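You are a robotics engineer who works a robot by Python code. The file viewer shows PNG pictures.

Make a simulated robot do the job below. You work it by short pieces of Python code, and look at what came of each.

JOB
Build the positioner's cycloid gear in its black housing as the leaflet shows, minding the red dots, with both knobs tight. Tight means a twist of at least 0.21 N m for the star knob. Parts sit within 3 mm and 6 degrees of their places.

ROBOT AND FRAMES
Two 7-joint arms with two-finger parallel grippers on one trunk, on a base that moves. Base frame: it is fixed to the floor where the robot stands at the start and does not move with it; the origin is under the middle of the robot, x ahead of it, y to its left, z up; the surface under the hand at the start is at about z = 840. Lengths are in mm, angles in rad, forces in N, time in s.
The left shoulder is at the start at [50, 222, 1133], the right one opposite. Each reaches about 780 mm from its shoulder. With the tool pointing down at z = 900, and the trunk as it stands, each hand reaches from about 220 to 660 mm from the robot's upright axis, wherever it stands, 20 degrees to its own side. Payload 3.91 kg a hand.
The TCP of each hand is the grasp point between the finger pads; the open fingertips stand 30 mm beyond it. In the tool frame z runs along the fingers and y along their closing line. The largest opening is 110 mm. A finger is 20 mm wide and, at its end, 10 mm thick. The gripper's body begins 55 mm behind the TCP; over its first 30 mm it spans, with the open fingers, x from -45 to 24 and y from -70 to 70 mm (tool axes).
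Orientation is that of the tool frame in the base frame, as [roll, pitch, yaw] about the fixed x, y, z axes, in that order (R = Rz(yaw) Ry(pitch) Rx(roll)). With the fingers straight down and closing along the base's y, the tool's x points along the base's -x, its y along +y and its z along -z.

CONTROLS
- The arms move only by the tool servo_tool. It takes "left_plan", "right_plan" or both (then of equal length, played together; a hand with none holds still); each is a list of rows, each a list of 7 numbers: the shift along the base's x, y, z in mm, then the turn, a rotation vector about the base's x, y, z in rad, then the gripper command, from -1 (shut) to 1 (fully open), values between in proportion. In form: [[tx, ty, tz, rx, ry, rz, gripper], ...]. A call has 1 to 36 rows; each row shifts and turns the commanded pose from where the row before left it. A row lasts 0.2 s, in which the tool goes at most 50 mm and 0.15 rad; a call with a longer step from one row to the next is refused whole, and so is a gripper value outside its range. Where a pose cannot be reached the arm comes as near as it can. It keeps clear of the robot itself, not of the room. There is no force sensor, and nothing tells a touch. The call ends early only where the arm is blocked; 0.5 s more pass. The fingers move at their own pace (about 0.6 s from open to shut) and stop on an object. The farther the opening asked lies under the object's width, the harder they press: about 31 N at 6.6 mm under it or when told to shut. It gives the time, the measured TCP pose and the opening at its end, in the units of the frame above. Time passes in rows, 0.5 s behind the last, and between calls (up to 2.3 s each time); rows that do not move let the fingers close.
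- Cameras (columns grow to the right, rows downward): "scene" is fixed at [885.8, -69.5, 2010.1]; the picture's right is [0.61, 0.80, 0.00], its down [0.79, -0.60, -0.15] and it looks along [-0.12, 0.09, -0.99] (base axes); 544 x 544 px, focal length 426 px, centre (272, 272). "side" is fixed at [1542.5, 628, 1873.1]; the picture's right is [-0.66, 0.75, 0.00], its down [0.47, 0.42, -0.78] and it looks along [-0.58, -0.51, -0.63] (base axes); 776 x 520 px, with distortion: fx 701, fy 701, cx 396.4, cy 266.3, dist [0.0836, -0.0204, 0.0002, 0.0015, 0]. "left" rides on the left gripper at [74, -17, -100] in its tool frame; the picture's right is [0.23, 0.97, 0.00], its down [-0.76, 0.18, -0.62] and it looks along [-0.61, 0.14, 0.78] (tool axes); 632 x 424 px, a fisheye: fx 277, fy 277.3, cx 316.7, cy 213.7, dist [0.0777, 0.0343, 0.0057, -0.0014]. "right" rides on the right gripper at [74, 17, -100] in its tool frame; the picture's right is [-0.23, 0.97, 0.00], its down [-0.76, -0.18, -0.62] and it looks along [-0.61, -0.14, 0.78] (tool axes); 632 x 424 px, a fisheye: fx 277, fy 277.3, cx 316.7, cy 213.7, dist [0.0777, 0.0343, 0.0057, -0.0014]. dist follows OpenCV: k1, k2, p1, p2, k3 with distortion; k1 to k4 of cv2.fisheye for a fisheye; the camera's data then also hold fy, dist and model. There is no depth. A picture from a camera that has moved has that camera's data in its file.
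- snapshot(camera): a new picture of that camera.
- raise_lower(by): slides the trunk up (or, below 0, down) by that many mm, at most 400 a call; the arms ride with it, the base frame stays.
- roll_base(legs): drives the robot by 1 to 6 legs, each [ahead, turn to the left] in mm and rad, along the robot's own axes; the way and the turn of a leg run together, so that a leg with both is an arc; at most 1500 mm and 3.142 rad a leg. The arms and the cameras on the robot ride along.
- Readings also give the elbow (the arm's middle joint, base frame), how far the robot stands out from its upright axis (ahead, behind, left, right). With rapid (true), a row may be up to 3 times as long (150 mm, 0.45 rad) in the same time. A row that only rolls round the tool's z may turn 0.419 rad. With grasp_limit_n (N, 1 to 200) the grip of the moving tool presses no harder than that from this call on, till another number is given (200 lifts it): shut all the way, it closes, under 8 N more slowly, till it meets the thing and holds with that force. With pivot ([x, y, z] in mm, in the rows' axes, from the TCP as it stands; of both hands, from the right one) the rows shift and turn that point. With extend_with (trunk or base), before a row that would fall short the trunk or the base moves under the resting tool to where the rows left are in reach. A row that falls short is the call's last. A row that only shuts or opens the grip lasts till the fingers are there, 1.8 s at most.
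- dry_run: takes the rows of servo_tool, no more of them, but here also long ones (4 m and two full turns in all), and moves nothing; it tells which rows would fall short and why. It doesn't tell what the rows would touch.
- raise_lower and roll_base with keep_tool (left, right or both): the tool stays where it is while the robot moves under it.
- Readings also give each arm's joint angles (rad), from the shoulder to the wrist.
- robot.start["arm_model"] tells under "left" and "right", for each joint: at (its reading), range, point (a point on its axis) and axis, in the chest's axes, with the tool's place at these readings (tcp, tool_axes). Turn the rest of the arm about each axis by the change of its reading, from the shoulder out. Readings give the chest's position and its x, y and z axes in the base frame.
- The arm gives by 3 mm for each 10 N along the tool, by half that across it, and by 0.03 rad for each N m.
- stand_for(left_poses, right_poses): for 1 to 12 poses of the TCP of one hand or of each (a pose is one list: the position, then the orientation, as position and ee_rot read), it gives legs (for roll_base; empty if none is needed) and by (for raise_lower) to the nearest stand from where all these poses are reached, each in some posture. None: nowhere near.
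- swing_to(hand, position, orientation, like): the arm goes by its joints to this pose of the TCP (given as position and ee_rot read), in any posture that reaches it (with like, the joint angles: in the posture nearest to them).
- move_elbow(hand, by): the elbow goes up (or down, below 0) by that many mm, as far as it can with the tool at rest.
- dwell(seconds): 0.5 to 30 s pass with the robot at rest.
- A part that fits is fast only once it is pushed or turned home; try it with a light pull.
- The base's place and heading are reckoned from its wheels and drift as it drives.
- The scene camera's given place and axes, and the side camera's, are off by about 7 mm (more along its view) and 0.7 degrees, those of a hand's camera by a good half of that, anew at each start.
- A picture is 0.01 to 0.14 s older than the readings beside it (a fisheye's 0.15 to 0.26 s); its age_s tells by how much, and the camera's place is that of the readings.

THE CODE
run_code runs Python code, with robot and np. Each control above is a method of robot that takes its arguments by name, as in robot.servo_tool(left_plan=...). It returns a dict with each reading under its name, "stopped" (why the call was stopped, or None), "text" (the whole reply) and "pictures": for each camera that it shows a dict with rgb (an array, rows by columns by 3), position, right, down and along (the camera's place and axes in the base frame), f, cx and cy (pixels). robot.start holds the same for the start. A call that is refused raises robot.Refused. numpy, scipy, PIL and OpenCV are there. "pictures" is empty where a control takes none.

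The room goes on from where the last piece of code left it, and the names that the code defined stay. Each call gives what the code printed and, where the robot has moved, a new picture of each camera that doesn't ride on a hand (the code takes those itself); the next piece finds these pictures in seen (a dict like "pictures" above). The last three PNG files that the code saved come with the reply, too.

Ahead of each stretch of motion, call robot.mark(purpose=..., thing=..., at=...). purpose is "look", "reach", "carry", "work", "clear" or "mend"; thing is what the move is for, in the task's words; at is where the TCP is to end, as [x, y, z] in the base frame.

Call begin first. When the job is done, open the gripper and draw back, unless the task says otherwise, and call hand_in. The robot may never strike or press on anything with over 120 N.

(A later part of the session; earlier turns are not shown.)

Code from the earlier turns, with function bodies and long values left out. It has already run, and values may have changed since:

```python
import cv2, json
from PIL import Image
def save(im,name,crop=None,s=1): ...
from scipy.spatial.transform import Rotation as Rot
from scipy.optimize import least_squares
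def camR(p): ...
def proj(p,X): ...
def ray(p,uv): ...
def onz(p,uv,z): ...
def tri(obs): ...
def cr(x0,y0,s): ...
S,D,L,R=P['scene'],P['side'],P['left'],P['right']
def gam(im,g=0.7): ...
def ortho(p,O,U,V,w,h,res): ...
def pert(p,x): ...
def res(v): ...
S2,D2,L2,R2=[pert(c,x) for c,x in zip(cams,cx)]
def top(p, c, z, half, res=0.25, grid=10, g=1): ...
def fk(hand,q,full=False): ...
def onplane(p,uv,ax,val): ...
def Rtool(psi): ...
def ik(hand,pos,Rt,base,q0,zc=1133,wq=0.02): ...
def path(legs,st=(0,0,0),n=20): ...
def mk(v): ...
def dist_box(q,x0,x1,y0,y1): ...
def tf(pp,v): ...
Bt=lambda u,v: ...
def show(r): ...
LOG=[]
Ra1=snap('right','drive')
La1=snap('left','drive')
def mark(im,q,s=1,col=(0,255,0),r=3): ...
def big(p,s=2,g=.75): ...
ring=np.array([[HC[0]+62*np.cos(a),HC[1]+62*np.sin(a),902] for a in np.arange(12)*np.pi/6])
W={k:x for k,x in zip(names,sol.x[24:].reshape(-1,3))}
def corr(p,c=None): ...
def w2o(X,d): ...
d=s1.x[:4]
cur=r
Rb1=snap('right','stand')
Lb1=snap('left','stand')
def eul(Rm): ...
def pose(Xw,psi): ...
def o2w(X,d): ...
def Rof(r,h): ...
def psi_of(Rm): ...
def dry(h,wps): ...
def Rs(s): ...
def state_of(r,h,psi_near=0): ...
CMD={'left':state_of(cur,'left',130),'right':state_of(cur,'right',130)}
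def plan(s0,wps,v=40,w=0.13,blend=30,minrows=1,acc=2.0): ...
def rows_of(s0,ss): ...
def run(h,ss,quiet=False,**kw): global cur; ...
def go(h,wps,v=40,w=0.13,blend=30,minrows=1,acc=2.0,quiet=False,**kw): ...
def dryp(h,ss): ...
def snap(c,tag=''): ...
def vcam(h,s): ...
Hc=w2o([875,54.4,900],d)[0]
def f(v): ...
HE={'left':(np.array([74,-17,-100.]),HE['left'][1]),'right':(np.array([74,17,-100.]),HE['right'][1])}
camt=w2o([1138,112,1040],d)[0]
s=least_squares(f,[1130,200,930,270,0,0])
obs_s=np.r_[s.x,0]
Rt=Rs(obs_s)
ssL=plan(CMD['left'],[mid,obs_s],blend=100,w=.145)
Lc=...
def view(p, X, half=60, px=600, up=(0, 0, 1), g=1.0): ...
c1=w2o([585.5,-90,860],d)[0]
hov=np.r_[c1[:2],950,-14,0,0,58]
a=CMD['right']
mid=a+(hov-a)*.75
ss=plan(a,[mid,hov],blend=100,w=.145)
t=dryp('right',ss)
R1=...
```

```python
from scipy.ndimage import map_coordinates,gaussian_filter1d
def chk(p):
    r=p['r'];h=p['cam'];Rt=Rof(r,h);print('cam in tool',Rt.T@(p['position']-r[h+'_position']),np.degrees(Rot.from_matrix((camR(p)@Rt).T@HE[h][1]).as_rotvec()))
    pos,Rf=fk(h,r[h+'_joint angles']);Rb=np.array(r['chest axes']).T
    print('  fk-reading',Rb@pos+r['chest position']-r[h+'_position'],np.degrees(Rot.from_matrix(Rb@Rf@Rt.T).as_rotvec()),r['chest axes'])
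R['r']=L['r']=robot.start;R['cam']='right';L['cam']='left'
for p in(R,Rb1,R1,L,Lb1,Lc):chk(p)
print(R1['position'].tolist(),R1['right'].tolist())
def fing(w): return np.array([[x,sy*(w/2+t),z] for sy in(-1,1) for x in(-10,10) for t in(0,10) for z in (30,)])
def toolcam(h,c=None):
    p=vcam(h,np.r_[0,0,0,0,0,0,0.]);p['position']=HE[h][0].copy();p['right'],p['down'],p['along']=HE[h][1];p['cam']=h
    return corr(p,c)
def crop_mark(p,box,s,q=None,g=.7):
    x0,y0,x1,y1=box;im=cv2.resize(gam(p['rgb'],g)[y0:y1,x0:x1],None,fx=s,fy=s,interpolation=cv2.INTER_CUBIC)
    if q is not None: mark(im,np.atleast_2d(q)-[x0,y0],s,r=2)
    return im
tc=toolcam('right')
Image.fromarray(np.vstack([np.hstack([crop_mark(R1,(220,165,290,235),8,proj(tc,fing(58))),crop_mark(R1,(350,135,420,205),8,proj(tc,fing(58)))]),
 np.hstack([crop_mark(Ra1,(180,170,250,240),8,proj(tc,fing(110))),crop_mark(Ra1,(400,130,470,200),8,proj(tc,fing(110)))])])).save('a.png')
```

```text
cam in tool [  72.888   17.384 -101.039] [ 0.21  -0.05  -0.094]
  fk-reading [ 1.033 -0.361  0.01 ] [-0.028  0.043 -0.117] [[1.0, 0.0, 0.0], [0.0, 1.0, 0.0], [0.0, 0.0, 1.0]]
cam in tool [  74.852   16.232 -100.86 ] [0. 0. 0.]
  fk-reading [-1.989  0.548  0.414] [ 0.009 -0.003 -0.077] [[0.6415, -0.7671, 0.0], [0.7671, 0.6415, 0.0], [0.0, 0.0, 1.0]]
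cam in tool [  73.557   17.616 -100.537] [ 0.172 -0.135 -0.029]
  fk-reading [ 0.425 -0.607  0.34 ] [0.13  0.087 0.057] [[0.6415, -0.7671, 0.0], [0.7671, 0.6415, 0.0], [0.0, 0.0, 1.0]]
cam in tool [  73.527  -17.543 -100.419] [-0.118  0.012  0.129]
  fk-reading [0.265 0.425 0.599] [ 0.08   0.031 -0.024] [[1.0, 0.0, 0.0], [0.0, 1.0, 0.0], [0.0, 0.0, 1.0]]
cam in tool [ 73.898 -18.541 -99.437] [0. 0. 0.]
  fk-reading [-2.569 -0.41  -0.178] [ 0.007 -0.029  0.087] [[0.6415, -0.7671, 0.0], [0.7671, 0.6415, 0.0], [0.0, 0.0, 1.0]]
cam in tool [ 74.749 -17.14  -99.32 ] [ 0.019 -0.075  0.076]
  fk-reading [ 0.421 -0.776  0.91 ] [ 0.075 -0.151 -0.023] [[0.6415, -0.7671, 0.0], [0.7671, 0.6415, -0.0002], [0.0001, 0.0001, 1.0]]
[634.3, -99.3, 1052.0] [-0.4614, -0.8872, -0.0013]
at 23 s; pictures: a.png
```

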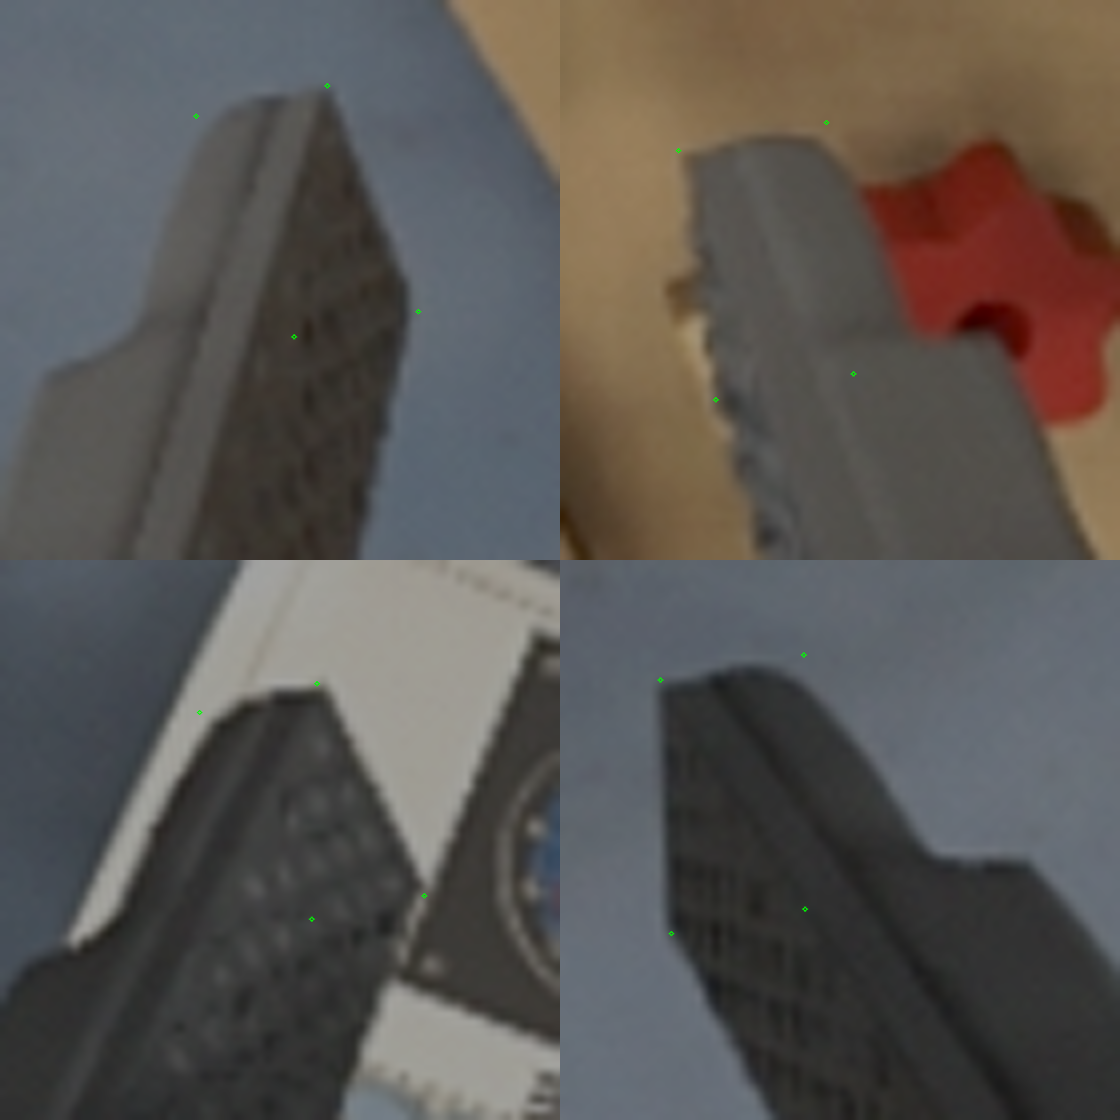

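```python
def edges(p,X,N,rng=2.5,step=0.1,sig=None,chan=None,sign=0):
    """X points, N in-plane unit normals (3D). Returns offset along N of strongest edge, strength, pixel"""
    t=np.arange(-rng,rng+1e-6,step);Q=X[:,None,:]+t[None,:,None]*N[:,None,:]
    q=proj(p,Q.reshape(-1,3));
    if '_f' not in p: p['_f']=np.sqrt(p['rgb'].astype(np.float32)/255)*255 if False else p['rgb'].astype(np.float32)
    im=p['_f'];qq=q.astype(np.float32).reshape(len(X),len(t),2)
    v=cv2.remap(im,qq[...,0],qq[...,1],cv2.INTER_CUBIC,borderMode=cv2.BORDER_REPLICATE)
    pxs=np.linalg.norm(qq[:,-1]-qq[:,0],axis=1).mean()/(2*rng)
    g=gaussian_filter1d(v,max(1,0.6/pxs/step),axis=1,order=1,mode='nearest')/step/pxs
    if chan is None: m=np.linalg.norm(g,axis=2)
    else:
        m=g@np.array(chan,float);m=np.abs(m) if sign==0 else m*sign
    k=np.clip(m.argmax(1),1,len(t)-2);i=np.arange(len(X));a,b,c=m[i,k-1],m[i,k],m[i,k+1]
    off=t[k]+step*np.clip(.5*(a-c)/np.minimum(a-2*b+c,-1e-9),-1,1)
    ok=(k>1)&(k<len(t)-2);h,w=im.shape[:2];mid=qq[i,k];ok&=(mid[:,0]>1)&(mid[:,0]<w-2)&(mid[:,1]>1)&(mid[:,1]<h-2)
    return off,b*ok,proj(p,X+off[:,None]*N)
def circ(p,c,r,n=48,rng=2.5,chan=None,sign=0,Rp=np.eye(3),fixr=False,arc=None,it=3):
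    c=np.array(c,float);a=np.arange(n)*2*np.pi/n if arc is None else np.radians(np.linspace(*arc,n));U=np.c_[np.cos(a),np.sin(a)];N=np.c_[U,0*a]@Rp.T
    for j in range(it):
        off,st,_=edges(p,c+r*N,N,rng if j==0 else min(rng,max(1.2,rng/2)),chan=chan,sign=sign);ok=st>.25*np.percentile(st,70)
        if ok.sum()<n*.4: return None
        s=least_squares(lambda v:(U[ok]@v[:2]+(0 if fixr else v[2])-off[ok]),[0,0,0.],loss='cauchy',f_scale=.25)
        c=c+Rp@np.r_[s.x[:2],0];r=r+(0 if fixr else s.x[2])
    return c,r,np.median(np.abs(s.fun)),np.mean(np.abs(s.fun)<.4)*ok.mean()
# features: name -> (world point, radius, channel, sign)
RED=((1,-1,0),-1);LUM=((1,1,1),-1);HOLE=(None,0)
F={}
for k in('discA dot','discB dot'):F[k]=(W[k],6.5)+RED
for k in('cam1dot','cam2dot'):F[k]=(W[k],4)+RED
for k in('knob1','knob2'):F[k]=(W[k],4,(1,0,0),1)
for k in('sl1','sl2','sl3','sl4'):F[k]=(W[k],4.3,(1,1,0),1)
F['washer']=(W['washer'],23,(0,0,1),-1)
for nm,c,dot in(('A',[494.3,-331.2],W['discA dot']),('B',[659.5,-332.5],W['discB dot'])):
    a0=np.arctan2(dot[1]-c[1],dot[0]-c[0]);F['disc'+nm]=(np.r_[c,880.5],18,(0,.5,1),1)
    for j in range(4):
        a=a0+np.pi/4+j*np.pi/2;F['disc%s%d'%(nm,j)]=(np.r_[c[0]+36*np.cos(a),c[1]+36*np.sin(a),880.5],10,(0,.5,1),1)
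for i in range(12):F['r%d'%i]=(ring[i],5)+LUM
for k,(a,b,z) in {'p0':(1,1,938),'p1':(-1,1,920),'p2':(-1,-1,938),'p3':(1,-1,920)}.items():F[k]=(np.array([875+25.3*a,54.4+25.3*b,z]),3.5)+LUM
F['collar']=(np.array([875,54.4,868.]),23)+LUM
for k in('bolt1','bolt2','bolt3','bolt4'):F[k]=(W[k],5)+LUM
def wcam(p,d):  # camera expressed in the start (world) frame
    q=dict(p);Rz=Rot.from_rotvec([0,0,-d[2]]).as_matrix();q['position']=np.r_[o2w(p['position'],d),p['position'][2]-d[3]]
    q['right'],q['down'],q['along']=camR(p)@Rz.T;return q
d1=d+[-3.5,.5,0,0]
Ra1['r']=La1['r']=None
PICS={'S':(S,S2),'D':(D,D2),'L':(L,L2),'R':(R,R2),'Ra':(Ra1,wcam(corr(Ra1),d)),'La':(La1,wcam(corr(La1),d)),'Rb':(Rb1,wcam(corr(Rb1),d)),'Lb':(Lb1,wcam(corr(Lb1),d)),'R1':(R1,wcam(corr(R1),d1))}
OBS={}
for pn,(p,pw) in PICS.items():
    out=[]
    for k,(X,r,ch,sg) in F.items():
        q=proj(pw,X)[0];h,w=p['rgb'].shape[:2]
        if not(4<q[0]<w-4 and 4<q[1]<h-4):continue
        if pn in('D','La','Lb') and (k[0] in'rp' or k=='collar') and k!='collar': continue
        rr=circ(pw,X,r,rng=3 if r>4.5 else 2.6,chan=ch,sign=sg)
        if rr is None: continue
        if abs(rr[1]-r)<1.3 and rr[3]>.6 and np.linalg.norm(rr[0]-X)<3.5:
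            OBS[pn,k]=proj(pw,rr[0])[0];out.append('%s r%.1f'%(k,rr[1]))
    print(pn,out)
```

```text
S ['discA dot r6.5', 'discB dot r6.5', 'cam1dot r3.7', 'cam2dot r4.0', 'knob1 r3.9', 'knob2 r4.3', 'sl1 r3.8', 'sl2 r3.9', 'sl3 r4.0', 'sl4 r3.6', 'washer r23.9', 'discA r18.3', 'discA0 r10.2', 'discA1 r10.2', 'discA2 r10.3', 'discA3 r10.1', 'discB r18.2', 'discB0 r10.3', 'discB1 r10.2', 'discB2 r10.3', 'discB3 r10.2', 'r0 r4.5', 'r1 r4.7', 'r2 r4.6', 'r3 r5.0', 'r4 r4.7', 'r5 r4.9', 'r6 r4.5', 'r7 r4.9', 'r8 r5.0', 'r9 r4.6', 'r10 r4.9', 'r11 r4.9', 'p0 r3.5', 'p1 r2.9', 'p2 r3.5', 'p3 r2.9', 'collar r24.1', 'bolt1 r4.5', 'bolt2 r4.5', 'bolt3 r4.7', 'bolt4 r4.8']
D ['discA dot r6.5', 'discB dot r6.6', 'cam1dot r4.2', 'cam2dot r4.3', 'knob1 r3.7', 'knob2 r3.9', 'sl1 r3.9', 'sl2 r3.5', 'sl3 r3.9', 'sl4 r3.9', 'washer r24.0', 'discA r18.1', 'discA0 r10.1', 'discA1 r9.9', 'discA2 r10.2', 'discA3 r10.1', 'discB r18.0', 'discB0 r9.9', 'discB1 r10.3', 'discB2 r10.0', 'discB3 r9.9', 'collar r23.9', 'bolt1 r5.0', 'bolt2 r4.7', 'bolt3 r5.0', 'bolt4 r5.4']
L ['discA dot r6.6', 'discB dot r6.5', 'cam2dot r4.0', 'knob1 r3.8', 'knob2 r3.6', 'sl1 r3.9', 'sl2 r3.8', 'sl3 r3.6', 'washer r24.0', 'discA r18.0', 'discA0 r10.1', 'discA1 r10.1', 'discA2 r10.1', 'discA3 r10.0', 'discB1 r9.5', 'discB2 r9.9', 'discB3 r9.9', 'r11 r5.8', 'bolt1 r4.4', 'bolt4 r4.6']
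R ['discA dot r6.8', 'cam1dot r3.4', 'knob1 r4.0', 'knob2 r3.9', 'sl1 r4.4', 'sl2 r4.2', 'sl3 r3.9', 'sl4 r3.9', 'washer r23.9', 'discA r18.1', 'discA0 r10.2', 'discA1 r10.2', 'discA2 r10.1', 'discA3 r10.0', 'discB1 r10.0', 'discB2 r10.1', 'r7 r5.1', 'p0 r2.6']
Ra ['discA dot r6.6', 'discB dot r6.5', 'cam1dot r3.8', 'cam2dot r3.9', 'knob1 r4.0', 'knob2 r4.1', 'sl2 r3.8', 'sl3 r4.1', 'sl4 r4.1', 'discA r18.1', 'discA0 r10.2', 'discA1 r10.2', 'discA2 r10.2', 'discA3 r10.0', 'discB r18.1', 'discB0 r9.9', 'discB1 r10.1', 'discB2 r10.1', 'discB3 r10.1', 'r0 r4.6', 'r1 r4.6', 'r2 r4.6', 'r3 r4.6', 'r5 r4.5', 'r6 r4.6', 'r7 r4.5', 'r8 r4.5', 'r9 r4.4', 'r10 r4.8', 'r11 r4.6', 'p0 r3.4', 'p1 r2.7', 'p2 r3.0', 'p3 r2.9', 'collar r23.9', 'bolt2 r4.7', 'bolt3 r4.6', 'bolt4 r4.8']
La ['knob2 r3.9', 'collar r24.0', 'bolt2 r4.4', 'bolt4 r4.9']
Rb ['discA dot r6.7', 'discB dot r6.4', 'cam1dot r3.8', 'cam2dot r4.0', 'knob1 r4.1', 'knob2 r4.2', 'sl2 r4.0', 'sl3 r4.2', 'sl4 r4.3', 'discA r18.0', 'discA0 r10.2', 'discA1 r10.1', 'discA2 r10.1', 'discA3 r10.2', 'discB r18.0', 'discB0 r10.0', 'discB1 r10.2', 'discB2 r10.1', 'discB3 r10.1', 'r0 r4.6', 'r1 r4.6', 'r2 r4.6', 'r6 r4.6', 'r7 r4.5', 'r8 r4.4', 'r9 r4.4', 'r10 r4.6', 'r11 r4.6', 'p0 r3.2', 'p1 r2.7', 'p2 r3.1', 'p3 r2.6', 'collar r23.8', 'bolt2 r4.7', 'bolt3 r4.6', 'bolt4 r4.8']
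Lb ['knob2 r4.0', 'discB0 r9.9', 'discB1 r10.1', 'collar r23.8', 'bolt2 r4.8', 'bolt3 r4.8', 'bolt4 r4.9']
R1 ['discA dot r6.9', 'cam1dot r4.0', 'cam2dot r4.0', 'knob1 r4.2', 'sl1 r4.2', 'sl2 r4.4', 'sl3 r4.4', 'sl4 r4.4', 'discA r18.2', 'discA0 r10.3', 'discA1 r10.3', 'discA3 r10.3']
at 23 s; pictures: none, as the robot has not moved
```

```python
def nomR(sy):
    al=np.array([-.607,-.1412*sy,.782]);al/=np.linalg.norm(al);rg=np.cross(al,[0,0,1.]);rg/=np.linalg.norm(rg)
    if rg[1]<0: rg=-rg
    return np.array([rg,np.cross(al,rg),al])
HE={'left':(np.array([73.8,-17.3,-100.]),nomR(-1)),'right':(np.array([73.8,17.3,-100.]),nomR(1))};print(HE)
def toolpose(p):
    h=p['cam'];Rt=camR(p).T@HE[h][1];t=p['position']-Rt@HE[h][0];r=p.get('r')
    if r and h+'_position' in r:
        R2_=Rof(r,h);Rt=Rot.from_matrix([Rt,R2_]).mean().as_matrix();t=(t+np.array(r[h+'_position']))/2
    return t,Rt
def mkcam(p,t,Rt,he):
    h=p['cam'];q={k:p[k] for k in('rgb','f','fy','cx','cy','dist','model','cam')}
    q['position']=t+Rt@(HE[h][0]+he[:3]);q['right'],q['down'],q['along']=HE[h][1]@Rot.from_rotvec(he[3:]).as_matrix().T@Rt.T;return q
def planar(dd,t,Rt):
    Rz=Rot.from_rotvec([0,0,dd[2]]).as_matrix();o=np.array([875,54,0.]);return Rz@(t-o)+o+[dd[0],dd[1],0],Rz@Rt
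def house(hp):
    cx_,cy_,yw,Rr,zr,Ro,zt,zp,zc=hp;o={}
    for i in range(12):a=yw+i*np.pi/6;o['r%d'%i]=np.array([cx_+Rr*np.cos(a),cy_+Rr*np.sin(a),zr])
    for i in range(4):a=yw+np.pi/4+i*np.pi/2;o['p%d'%i]=np.array([cx_+Ro*np.cos(a),cy_+Ro*np.sin(a),zp if i%2 else zt])
    o['collar']=np.array([cx_,cy_,zc]);return o
BAP={'S':(S,'fixed'),'D':(D,'fixed'),'L':(L,'A'),'R':(R,'A'),'Ra':(Ra1,'B'),'La':(La1,'B'),'Rb':(Rb1,'C'),'Lb':(Lb1,'C'),'R1':(R1,'C')}
FO=[('right',(10,-29,30),(350+125/8-.5,135+156/8-.5)),('right',(10,29,30),(220+328/8-.5,165+90/8-.5)),('right',(10,55,30),(180+325/8-.5,170+127/8-.5)),('right',(10,-55,30),(400+100/8-.5,130+125/8-.5))]
print([ (proj(tc,x)[0],u) for _,x,u in FO])
ST={'he_left':np.zeros(6),'he_right':np.zeros(6),'A':d[:3].copy(),'B':np.zeros(3),'hp':np.array([862,71.7,-.028,62,901,36,937,919,867.])}
for k,v in F.items():
    if k not in house(ST['hp']): ST['X'+k]=w2o(v[0],d)[0]
SIG={}
def bacam(pn,st):
    p,fr=BAP[pn];e=st['e'+pn]
    if fr=='fixed':
        t,Rt=planar(st['A'],p['position'],camR(p).T);q=dict(p);q['position']=t;q['right'],q['down'],q['along']=Rt.T;return pert(q,e)
    if '_tp' not in p:p['_tp']=toolpose(p)
    t,Rt=p['_tp']
    if fr!='C': t,Rt=planar(st[fr],t,Rt)
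    return mkcam(p,t+e[:3],Rot.from_rotvec(e[3:]).as_matrix()@Rt,st['he_'+p['cam']])
def BA(verbose=True):
    global ST
    for pn in BAP: ST.setdefault('e'+pn,np.zeros(6))
    keys=list(ST);sz=np.cumsum([0]+[len(ST[k]) for k in keys]);x0=np.concatenate([ST[k] for k in keys])
    by={pn:[k for (a,k) in OBS if a==pn] for pn in BAP};uv={pn:np.array([OBS[pn,k] for k in by[pn]]) for pn in BAP}
    def un(x): return {k:x[a:b] for k,a,b in zip(keys,sz[:-1],sz[1:])}
    def fun(x):
        st=un(x);Pt=house(st['hp']);Pt.update({k[1:]:v for k,v in st.items() if k[0]=='X'});r=[]
        for pn,(p,fr) in BAP.items():
            if by[pn]: r.append(((proj(bacam(pn,st),[Pt[k] for k in by[pn]])-uv[pn])/SIG.get(pn,.25)).ravel())
        for h,X,u in FO:
            r.append((proj(mkcam(R1 if h=='right' else Lc,np.zeros(3),np.eye(3),st['he_'+h]),X)[0]-u)/.6)
        for pn,(p,fr) in BAP.items(): r.append(st['e'+pn]/([5,5,7,.008,.008,.008] if fr=='fixed' else [.4,.4,.4,.0011,.0011,.0011]))
        for h in('left','right'): r.append(st['he_'+h]/[2.5,2.5,3,.004,.004,.004])
        r.append(st['B']/[2,2,.004]);r.append(np.concatenate([(v-ST[k])/50 for k,v in st.items() if k[0]=='X']))
        return np.concatenate(r)
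    s=least_squares(fun,x0,loss='soft_l1',f_scale=2,x_scale='jac',max_nfev=25);ST={k:v.copy() for k,v in un(s.x).items()}
    sd=un(np.sqrt(np.diag(np.linalg.pinv(s.jac.T@s.jac))));Pt=house(ST['hp']);Pt.update({k[1:]:v for k,v in ST.items() if k[0]=='X'})
    if verbose:
        for k in('he_right','he_left','A','B','hp'):print(k,ST[k],'sd',sd[k])
        for pn in BAP:
            e=np.linalg.norm(proj(bacam(pn,ST),[Pt[k] for k in by[pn]])-uv[pn],axis=1) if by[pn] else np.zeros(1)
            print(pn,len(by[pn]),'med %.2f'%np.median(e),ST['e'+pn][:3],np.degrees(ST['e'+pn][3:]),[k for k,x in zip(by[pn],e) if x>1])
    return Pt,sd
```

```text
{'left': (array([  73.8,  -17.3, -100. ]), array([[ 0.227,  0.974, -0.   ],
       [-0.762,  0.177, -0.623],
       [-0.607,  0.141,  0.782]])), 'right': (array([  73.8,   17.3, -100. ]), array([[-0.227,  0.974,  0.   ],
       [-0.762, -0.177, -0.623],
       [-0.607, -0.141,  0.782]]))}
[(array([260.423, 175.224]), (365.125, 154.0)), (array([364.319, 153.331]), (260.5, 175.75)), (array([412.063, 144.498]), (220.125, 185.375)), (array([219.133, 184.962]), (412.0, 145.125))]
at 23 s; pictures: none, as the robot has not moved
```

```python
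FO=[(h,(x[0],-x[1],x[2]),np.array(u)) for h,x,u in FO]
import time;t0=time.time()
PT,sd=BA();print(time.time()-t0)
for k,v in PT.items():
    if k[0] not in 'r':print(k,v,sd.get('X'+k))
```

```text
he_right [ 5.527  1.554 -3.089 -0.003  0.002  0.003] sd [0.332 0.255 0.491 0.001 0.001 0.002]
he_left [-0.564 -0.953  2.162 -0.    -0.     0.005] sd [0.889 0.866 1.003 0.002 0.002 0.002]
A [-13.094  19.224  -0.029] sd [1.045 0.817 0.001]
B [ 0.664  0.467 -0.001] sd [0.47  0.486 0.001]
hp [862.118  72.839  -0.034  62.156 900.419  35.656 937.979 918.385 867.887] sd [0.426 0.399 0.002 0.172 0.94  0.132 0.941 1.098 1.03 ]
S 42 med 0.11 [ 1.879 -2.08   1.414] [-0.343 -0.781  0.043] []
D 26 med 0.06 [ 2.986  0.143 -2.805] [-0.227 -0.135  0.151] []
L 20 med 0.07 [ 0.163  0.118 -0.063] [ 0.026 -0.024  0.006] []
R 18 med 0.08 [-0.195 -0.105 -0.09 ] [0.039 0.016 0.017] []
Ra 38 med 0.07 [-0.012 -0.124  0.109] [-0.031  0.006 -0.025] []
La 4 med 0.10 [ 0.039  0.144 -0.079] [ 0.024 -0.005  0.015] []
Rb 36 med 0.08 [-0.154  0.296  0.193] [-0.005  0.034 -0.104] []
Lb 7 med 0.08 [-0.254 -0.127  0.106] [-0.023  0.039 -0.039] []
R1 12 med 0.10 [ 0.417 -0.177 -0.17 ] [-0.021  0.006  0.095] []
15.200665473937988
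p0 [888.18   97.172 937.979] None
p1 [837.785  98.901 918.385] None
p2 [836.056  48.505 937.979] None
p3 [886.451  46.777 918.385] None
collar [862.118  72.839 867.887] None
discA dot [ 486.886 -266.627  878.774] [0.892 0.695 0.877]
discB dot [ 618.864 -345.418  879.471] [0.858 0.877 0.962]
cam1dot [570.272 -52.703 858.778] [0.526 0.411 0.862]
cam2dot [ 571.584 -280.467  858.945] [0.787 0.748 0.956]
knob1 [ 509.596 -112.802  867.715] [0.683 0.496 0.86 ]
knob2 [677.556 -57.595 867.882] [0.429 0.391 0.878]
sl1 [ 444.669 -150.772  888.304] [0.839 0.595 0.85 ]
sl2 [ 494.61  -152.736  888.2  ] [0.749 0.537 0.831]
sl3 [ 544.727 -154.659  888.317] [0.664 0.5   0.836]
sl4 [ 594.85  -156.53   888.618] [0.579 0.481 0.854]
washer [ 400.981 -109.254  851.131] [0.869 0.681 1.116]
discA [ 468.562 -302.212  878.741] [0.97  0.764 0.889]
discA0 [ 457.736 -268.366  878.682] [0.943 0.714 0.882]
discA1 [ 434.785 -312.994  878.799] [1.042 0.8   0.898]
discA2 [ 479.514 -336.048  878.911] [1.005 0.829 0.921]
discA3 [ 502.495 -291.275  878.761] [0.899 0.732 0.883]
discB [ 633.803 -308.285  879.033] [0.861 0.981 1.091]
discB0 [ 647.582 -341.024  879.158] [0.869 1.034 1.077]
discB1 [ 666.607 -294.563  878.964] [0.707 0.74  0.908]
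discB2 [ 619.885 -275.779  878.778] [0.733 0.694 0.895]
discB3 [ 600.946 -322.232  878.964] [0.843 0.828 0.95 ]
bolt1 [780.15  160.669 850.481] [0.664 0.59  1.096]
bolt2 [950.1   154.997 850.777] [0.65  0.565 1.059]
bolt3 [944.19  -15.22  850.675] [0.533 0.605 1.109]
bolt4 [773.989  -9.467 850.613] [0.381 0.42  1.016]
at 23 s; pictures: none, as the robot has not moved
```

```python
def hcam(p):
    if '_tp' not in p:p['_tp']=toolpose(p)
    return mkcam(p,*p['_tp'],ST['he_'+p['cam']])
def sqpts(c,ang,s,n=9,fr=.75):
    X=[];N=[]
    for j in range(4):
        a=ang+j*np.pi/2;nn=np.array([np.cos(a),np.sin(a),0]);tt=np.array([-nn[1],nn[0],0])
        for u in np.linspace(-fr,fr,n):X.append(np.array(c)+nn*s/2+tt*u*s/2);N.append(nn)
    return np.array(X),np.array(N)
def fitmodel(p,model,x0,rngs=(2.5,1.2,1.),chan=None,sign=0,prior=None,fs=.2):
    x=np.array(x0,float)
    for rg in rngs:
        X,N=model(x);off,st,_=edges(p,X,N,rg,chan=chan,sign=sign);ok=st>.2*np.percentile(st,70);T=X+off[:,None]*N
        dr=T-p['position'];dr/=np.linalg.norm(dr,axis=1,keepdims=True)
        def f(v):
            X2,N2=model(v);Tn=np.cross(N2,planeN(model,v));M=np.cross(Tn,dr);M/=np.linalg.norm(M,axis=1,keepdims=True)
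            r=(np.sum((X2-T)*M,1))[ok]
            return r if prior is None else np.r_[r,prior(v)]
        s=least_squares(f,x,loss='cauchy',f_scale=fs);x=s.x
    return x,np.median(np.abs(s.fun)),ok.mean(),T[ok]
def planeN(model,v): return model.n(v) if hasattr(model,'n') else np.array([0,0,1.])
def fitcam(p,c,ang,show=None):
    c=np.array(c,float);u=np.array([np.cos(ang),np.sin(ang),0])
    dt=circ(p,c+11*u,4,rng=3,chan=(1,-1,0),sign=-1)
    c=dt[0]-11*u
    x,e,ok,T=fitmodel(p,lambda v:sqpts([v[0],v[1],c[2]],v[2],v[3]),[*(c-3*u)[:2],ang,14.6],chan=(1,1,0),sign=1)
    sq=np.r_[x[:2],c[2]];u=np.array([np.cos(x[2]),np.sin(x[2]),0])
    o=circ(p,sq+3*u,17.6,n=72,rng=1.5)
    dd=dt[0]-sq
    print('square',x[:2],'ang',np.degrees(x[2]),'side',x[3],'res',e,'| dot',dt[:2],'dot ang',np.degrees(np.arctan2(dd[1],dd[0])),'dist',np.linalg.norm(dd),'| outer',o)
    return sq,x[2],dt[0],o
cR1=bacam('R1',ST)
sq,an,dt,o=fitcam(cR1,[567,-63.3,858.6],np.radians(73))
for pn in('Ra','Rb'):
    q=bacam(pn,ST)
    print(fitmodel(q,lambda v:sqpts([v[0],v[1],v[4]],v[2],v[3]),[862.1,72.8,-.034,13,904.5],rngs=(2,1.2),prior=lambda v:[(v[4]-904.5)*10])[:3])
cLc=hcam(Lc)
im1,vc=view(cLc,[862.1,72.8,895],55,800)
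hp=ST['hp'];mark(im1,proj(vc,list(house(hp).values())),r=3)
for z in(867.9,904.5):mark(im1,proj(vc,sqpts([862.1,72.8,z],hp[2],14,2,1)[0]),r=2,col=(255,0,0))
Image.fromarray(np.hstack([im1,top(bacam('Ra',ST),hp,904.5,20,.05,5,.8)])).save('a.png')
```

```text
square [566.509 -66.428] ang 73.9547256819432 side 14.781566010864292 res 0.06059584320061698 | dot (array([570.272, -52.608, 858.6  ]), np.float64(3.9984510697378877)) dot ang 74.77050052499425 dist 14.323006809049861 | outer (array([567.543, -63.776, 858.6  ]), np.float64(17.55528080529517), np.float64(0.13200496809000495), np.float64(1.0))
(array([862.428,  72.167,  -0.03 ,  13.607, 904.5  ]), np.float64(0.07205623512140888), np.float64(0.8055555555555556))
(array([862.152,  71.908,  -0.028,  13.144, 904.5  ]), np.float64(0.0795384614480276), np.float64(0.7777777777777778))
at 23 s; pictures: a.png
```

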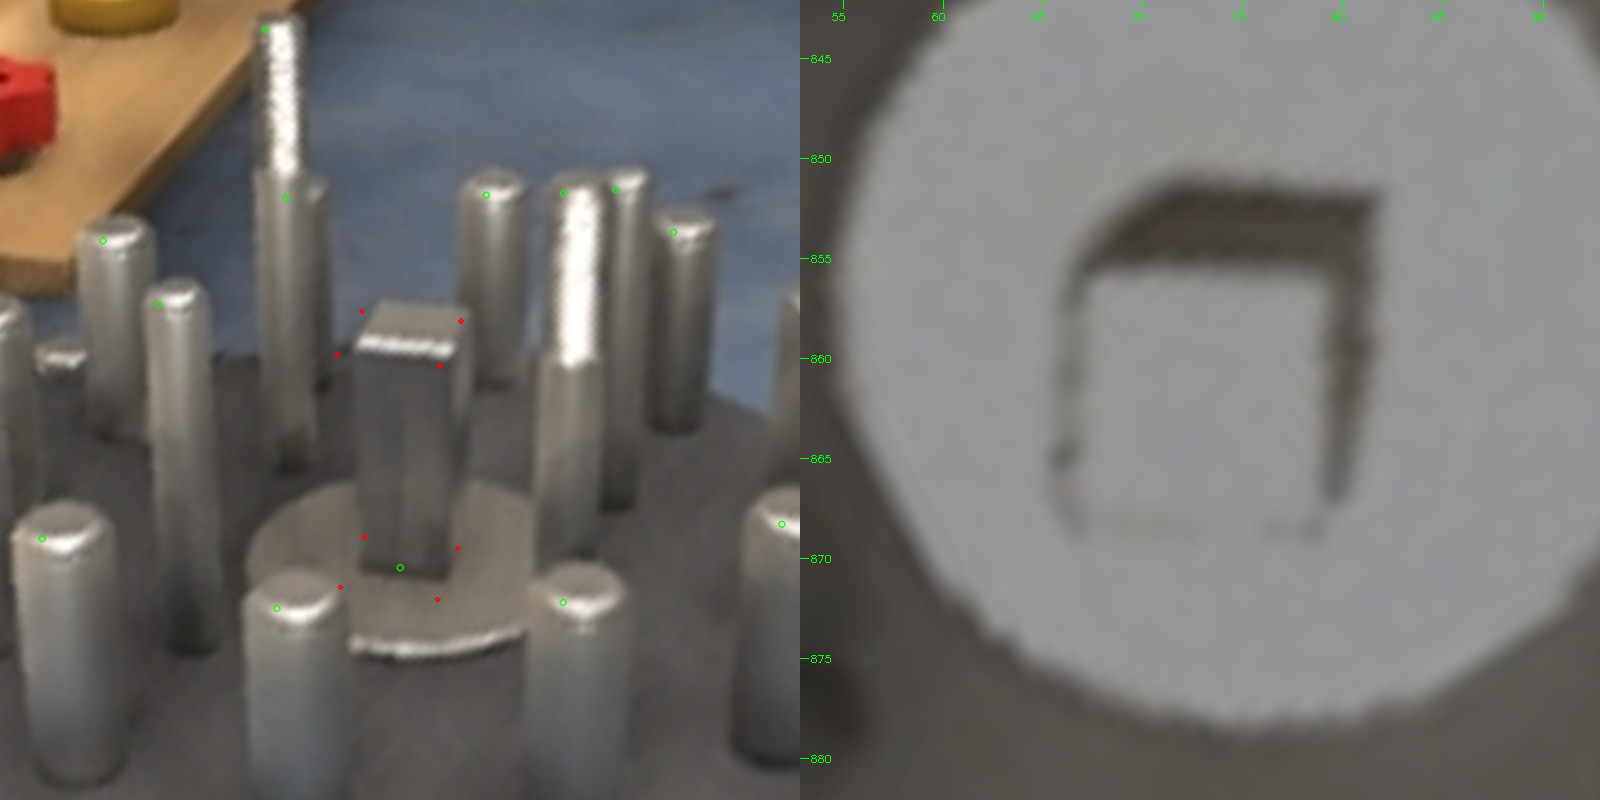

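```python
def actual(p,e=None):
    t,Rt=p['_tp'] if '_tp' in p else toolpose(p)
    if e is not None: t=t+e[:3];Rt=Rot.from_rotvec(e[3:]).as_matrix()@Rt
    r={'x_position':t,'x_ee_rot':Rot.from_matrix(Rt).as_euler('xyz'),'x_grip_width':0}
    return state_of(r,'x',CMD[p['cam']][3])[:6]
OFF=actual(R1,ST['eR1'])-CMD['right'][:6];print('OFF',OFF)
def tgt(x,y,z,psi,w,tx=0,ty=0): return np.r_[np.array([x,y,z,psi,tx,ty])-OFF,w]
def grip(h,w,n=1,**kw):
    s=CMD[h].copy();s[6]=w;return run(h,[s]*n,**kw)
g=tgt(567.35,-63.55,879.5,-15.8,50)
ss=plan(CMD['right'],[g],v=25);e=g.copy();e[6]=0
run('right',np.r_[ss,[g,e]])
R2p=snap('right','grip cam1');print(actual(R2p)-CMD['right'][:6])
save(gam(R2p['rgb']),'a.png',(216,100,416,260),5)
```

```text
OFF [-1.317  0.368  1.557 -0.258  0.001 -0.   ]
t 24.7 cmd [568.667 -63.918 877.943 -15.542  -0.001   0.      0.   ] 
   meas-cmd [-1.967  0.918  2.857 -0.042 -0.003 -0.003] width 34.9 q [1.407, 1.552, -1.627, 2.077, -1.682, 1.377, -0.066] chest [657.4, 439.4, 1133.1]
[-1.812  0.898  3.3   -0.056 -0.002 -0.003]
at 25 s; pictures: scene, side, a.png
```

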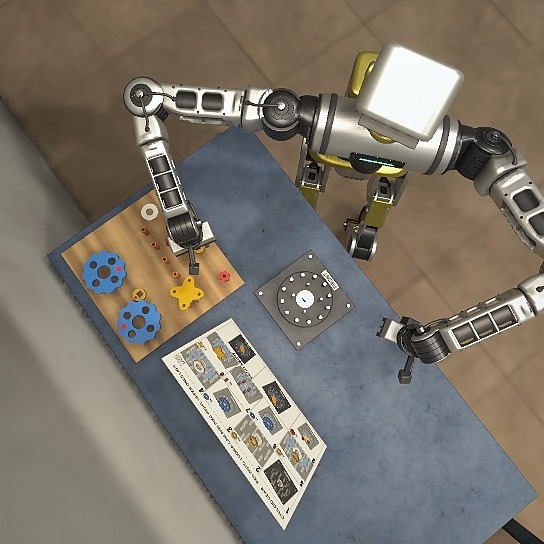

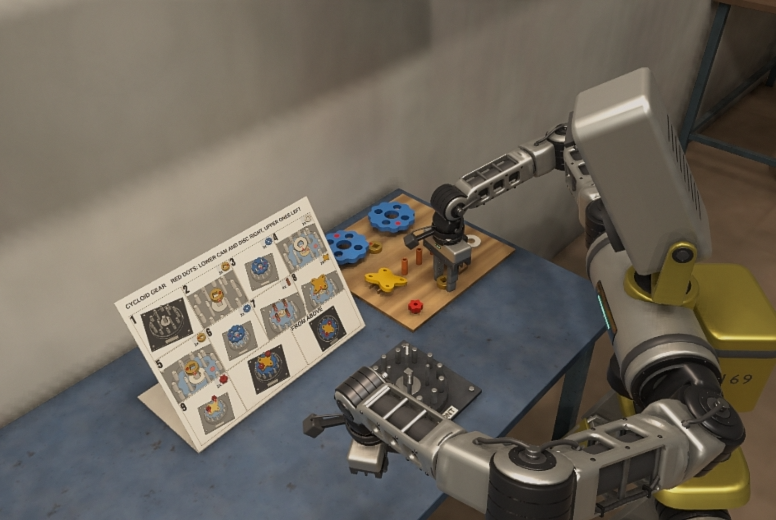

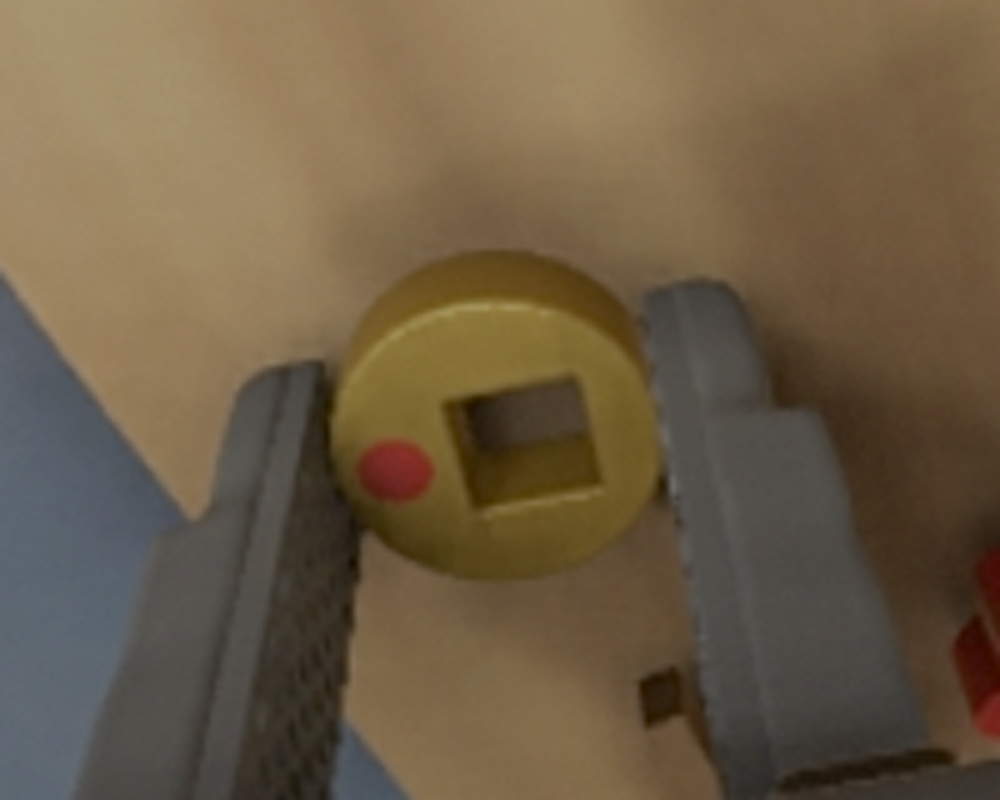

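```python
def tcam(p,psi=90): return mkcam(p,np.zeros(3),Rtool(psi),ST['he_'+p['cam']])
a=actual(R2p);zt=858.7-a[2];print('cam top rel TCP',zt)
for z in(zt-1,zt,zt+1):
    sq,an,dt,o=fitcam(tcam(R2p),[0,0,z],np.pi)
sq,an,dt,o=fitcam(tcam(R2p),[0,0,zt],np.pi)
def place_pose(off,ang_in,target,ang_t):
    """off, ang_in: feature offset from TCP / direction, seen at psi=90. Gives TCP xyz and psi."""
    dp=(ang_t-ang_in+np.pi)%(2*np.pi)-np.pi
    return np.r_[np.array(target)-Rot.from_rotvec([0,0,dp]).apply(off),90+np.degrees(dp)]
hp=ST['hp'];pp=place_pose(sq,an,[hp[0],hp[1],905.5+12+5],np.pi+hp[2]);print(pp)
OFF[2]=2
h=tgt(*pp,0);a=CMD['right']
w1=a.copy();w1[2]=1000;w1[:2]+=(h-a)[:2]*.1;w1[3]+=10
w2=h.copy();w2[2]=1000
ss=plan(a,[w1,w2,h],blend=[60,18],v=40,w=.14);print(len(ss));print(ss[:,:4])
print(dryp('right',ss))
```

```text
cam top rel TCP -22.542261259507995
square [ 2.038 -1.766] ang 179.492348079053 side 14.969934123066853 res 0.10170093466735984 | dot (array([-12.491,  -2.035, -23.542]), np.float64(4.131447380851549)) dot ang -178.9385348155877 dist 14.532049515359557 | outer (array([ -1.162,  -1.867, -23.542]), np.float64(18.24758547004773), np.float64(0.13395277370832792), np.float64(0.8333333333333333))
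square [ 2.171 -1.126] ang 179.49811576780175 side 14.850264961011444 res 0.0978808224477669 | dot (array([-12.244,  -1.392, -22.542]), np.float64(4.095631351009657)) dot ang -178.94304843686567 dist 14.416781741525755 | outer (array([ -1.005,  -1.225, -22.542]), np.float64(18.10345329719845), np.float64(0.1323402266251875), np.float64(0.8333333333333333))
square [ 2.303 -0.482] ang 179.47837795751477 side 14.733340469722215 res 0.09582232830111989 | dot (array([-11.996,  -0.751, -21.542]), np.float64(4.06213159438861)) dot ang -178.9237752031368 dist 14.301300555454361 | outer (array([ -0.846,  -0.585, -21.542]), np.float64(17.958745406233668), np.float64(0.1323629434529103), np.float64(0.8472222222222221))
square [ 2.171 -1.126] ang 179.49811576780175 side 14.850264961011444 res 0.0978808224477669 | dot (array([-12.244,  -1.392, -22.542]), np.float64(4.095631351009657)) dot ang -178.94304843686567 dist 14.416781741525755 | outer (array([ -1.005,  -1.225, -22.542]), np.float64(18.10345329719845), np.float64(0.1323402266251875), np.float64(0.8333333333333333))
[859.977  74.019 945.042  88.537]
18
[[ 570.907  -62.865  887.287  -14.777]
 [ 577.628  -59.705  915.32   -12.48 ]
 [ 587.07   -55.266  952.539   -9.245]
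 [ 605.667  -46.524  983.301   -2.705]
 [ 627.456  -36.28   996.224    5.049]
 [ 649.143  -26.085  999.845   12.803]
 [ 670.792  -15.907 1000.      20.557]
 [ 692.439   -5.73  1000.      28.311]
 [ 714.086    4.446 1000.      36.065]
 [ 735.733   14.623 1000.      43.819]
 [ 757.38    24.8   1000.      51.573]
 [ 779.027   34.976 1000.      59.327]
 [ 800.674   45.153 1000.      67.081]
 [ 822.321   55.33  1000.      74.835]
 [ 843.968   65.506 1000.      82.589]
 [ 861.294   73.651  981.709   88.795]
 [ 861.294   73.651  952.709   88.795]
 [ 861.294   73.651  943.042   88.795]]
every row is in reach
at 25 s; pictures: scene, side
```

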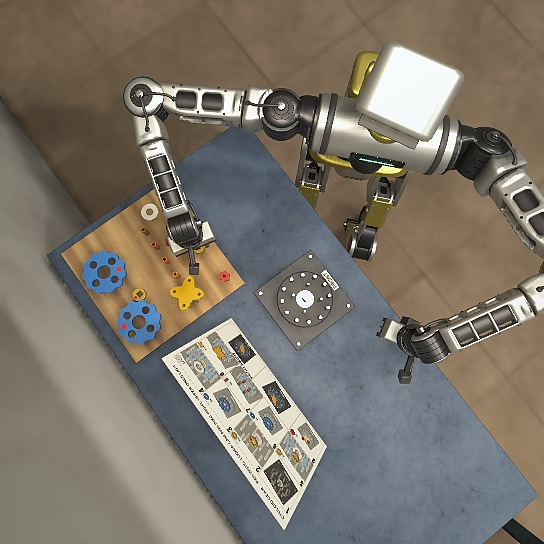

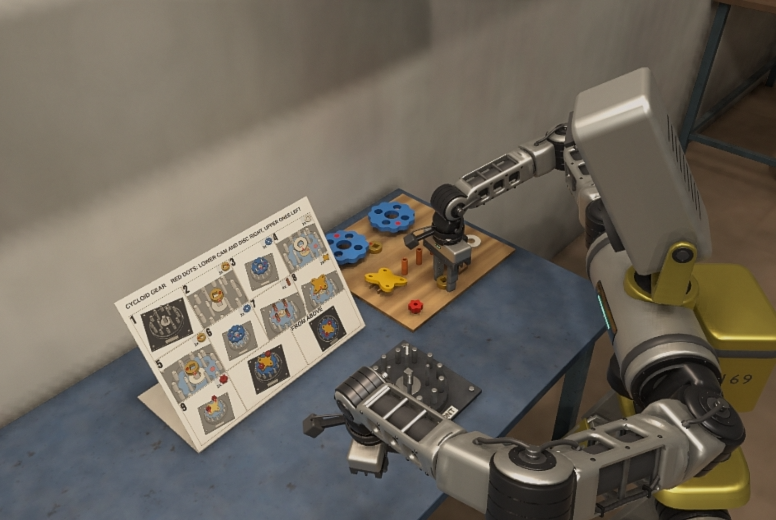

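```python
robot.mark(purpose='carry',thing='lower cam onto the shaft',at=[860,74,902])
ss=plan(a,[w1,w2,h],blend=[60,25],v=35,w=.14,acc=2.5)
run('right',ss)
R3=snap('right','hov shaft');L3=snap('left','hov shaft');print(actual(R3)-CMD['right'][:6])
cR3=hcam(R3);im=big(R3);mark(im,proj(cR3,list(house(hp).values())),2);Image.fromarray(im).save('a.png')
im1,vc=view(hcam(L3),[862.1,72.8,905],45,800);im2,vc2=view(cR3,[862.1,72.8,905],45,800,g=.75)
mark(im2,proj(vc2,sqpts([862.1,72.8,905],hp[2],14,2,1)[0]),r=2,col=(255,0,0))
Image.fromarray(np.hstack([im1,im2])).save('b.png')
```

```text
t 28.9 cmd [861.294  73.651 943.042  88.795  -0.001   0.      0.   ] 
   meas-cmd [-2.094  1.249 -0.042 -0.273 -0.002 -0.003] width 0.0 q [1.564, 0.52, -1.557, 1.84, -1.578, 1.581, -1.101] chest [657.5, 439.2, 1132.4]
[-1.894  0.933  0.428 -0.222 -0.002 -0.003]
at 29 s; pictures: scene, side, a.png, b.png
```

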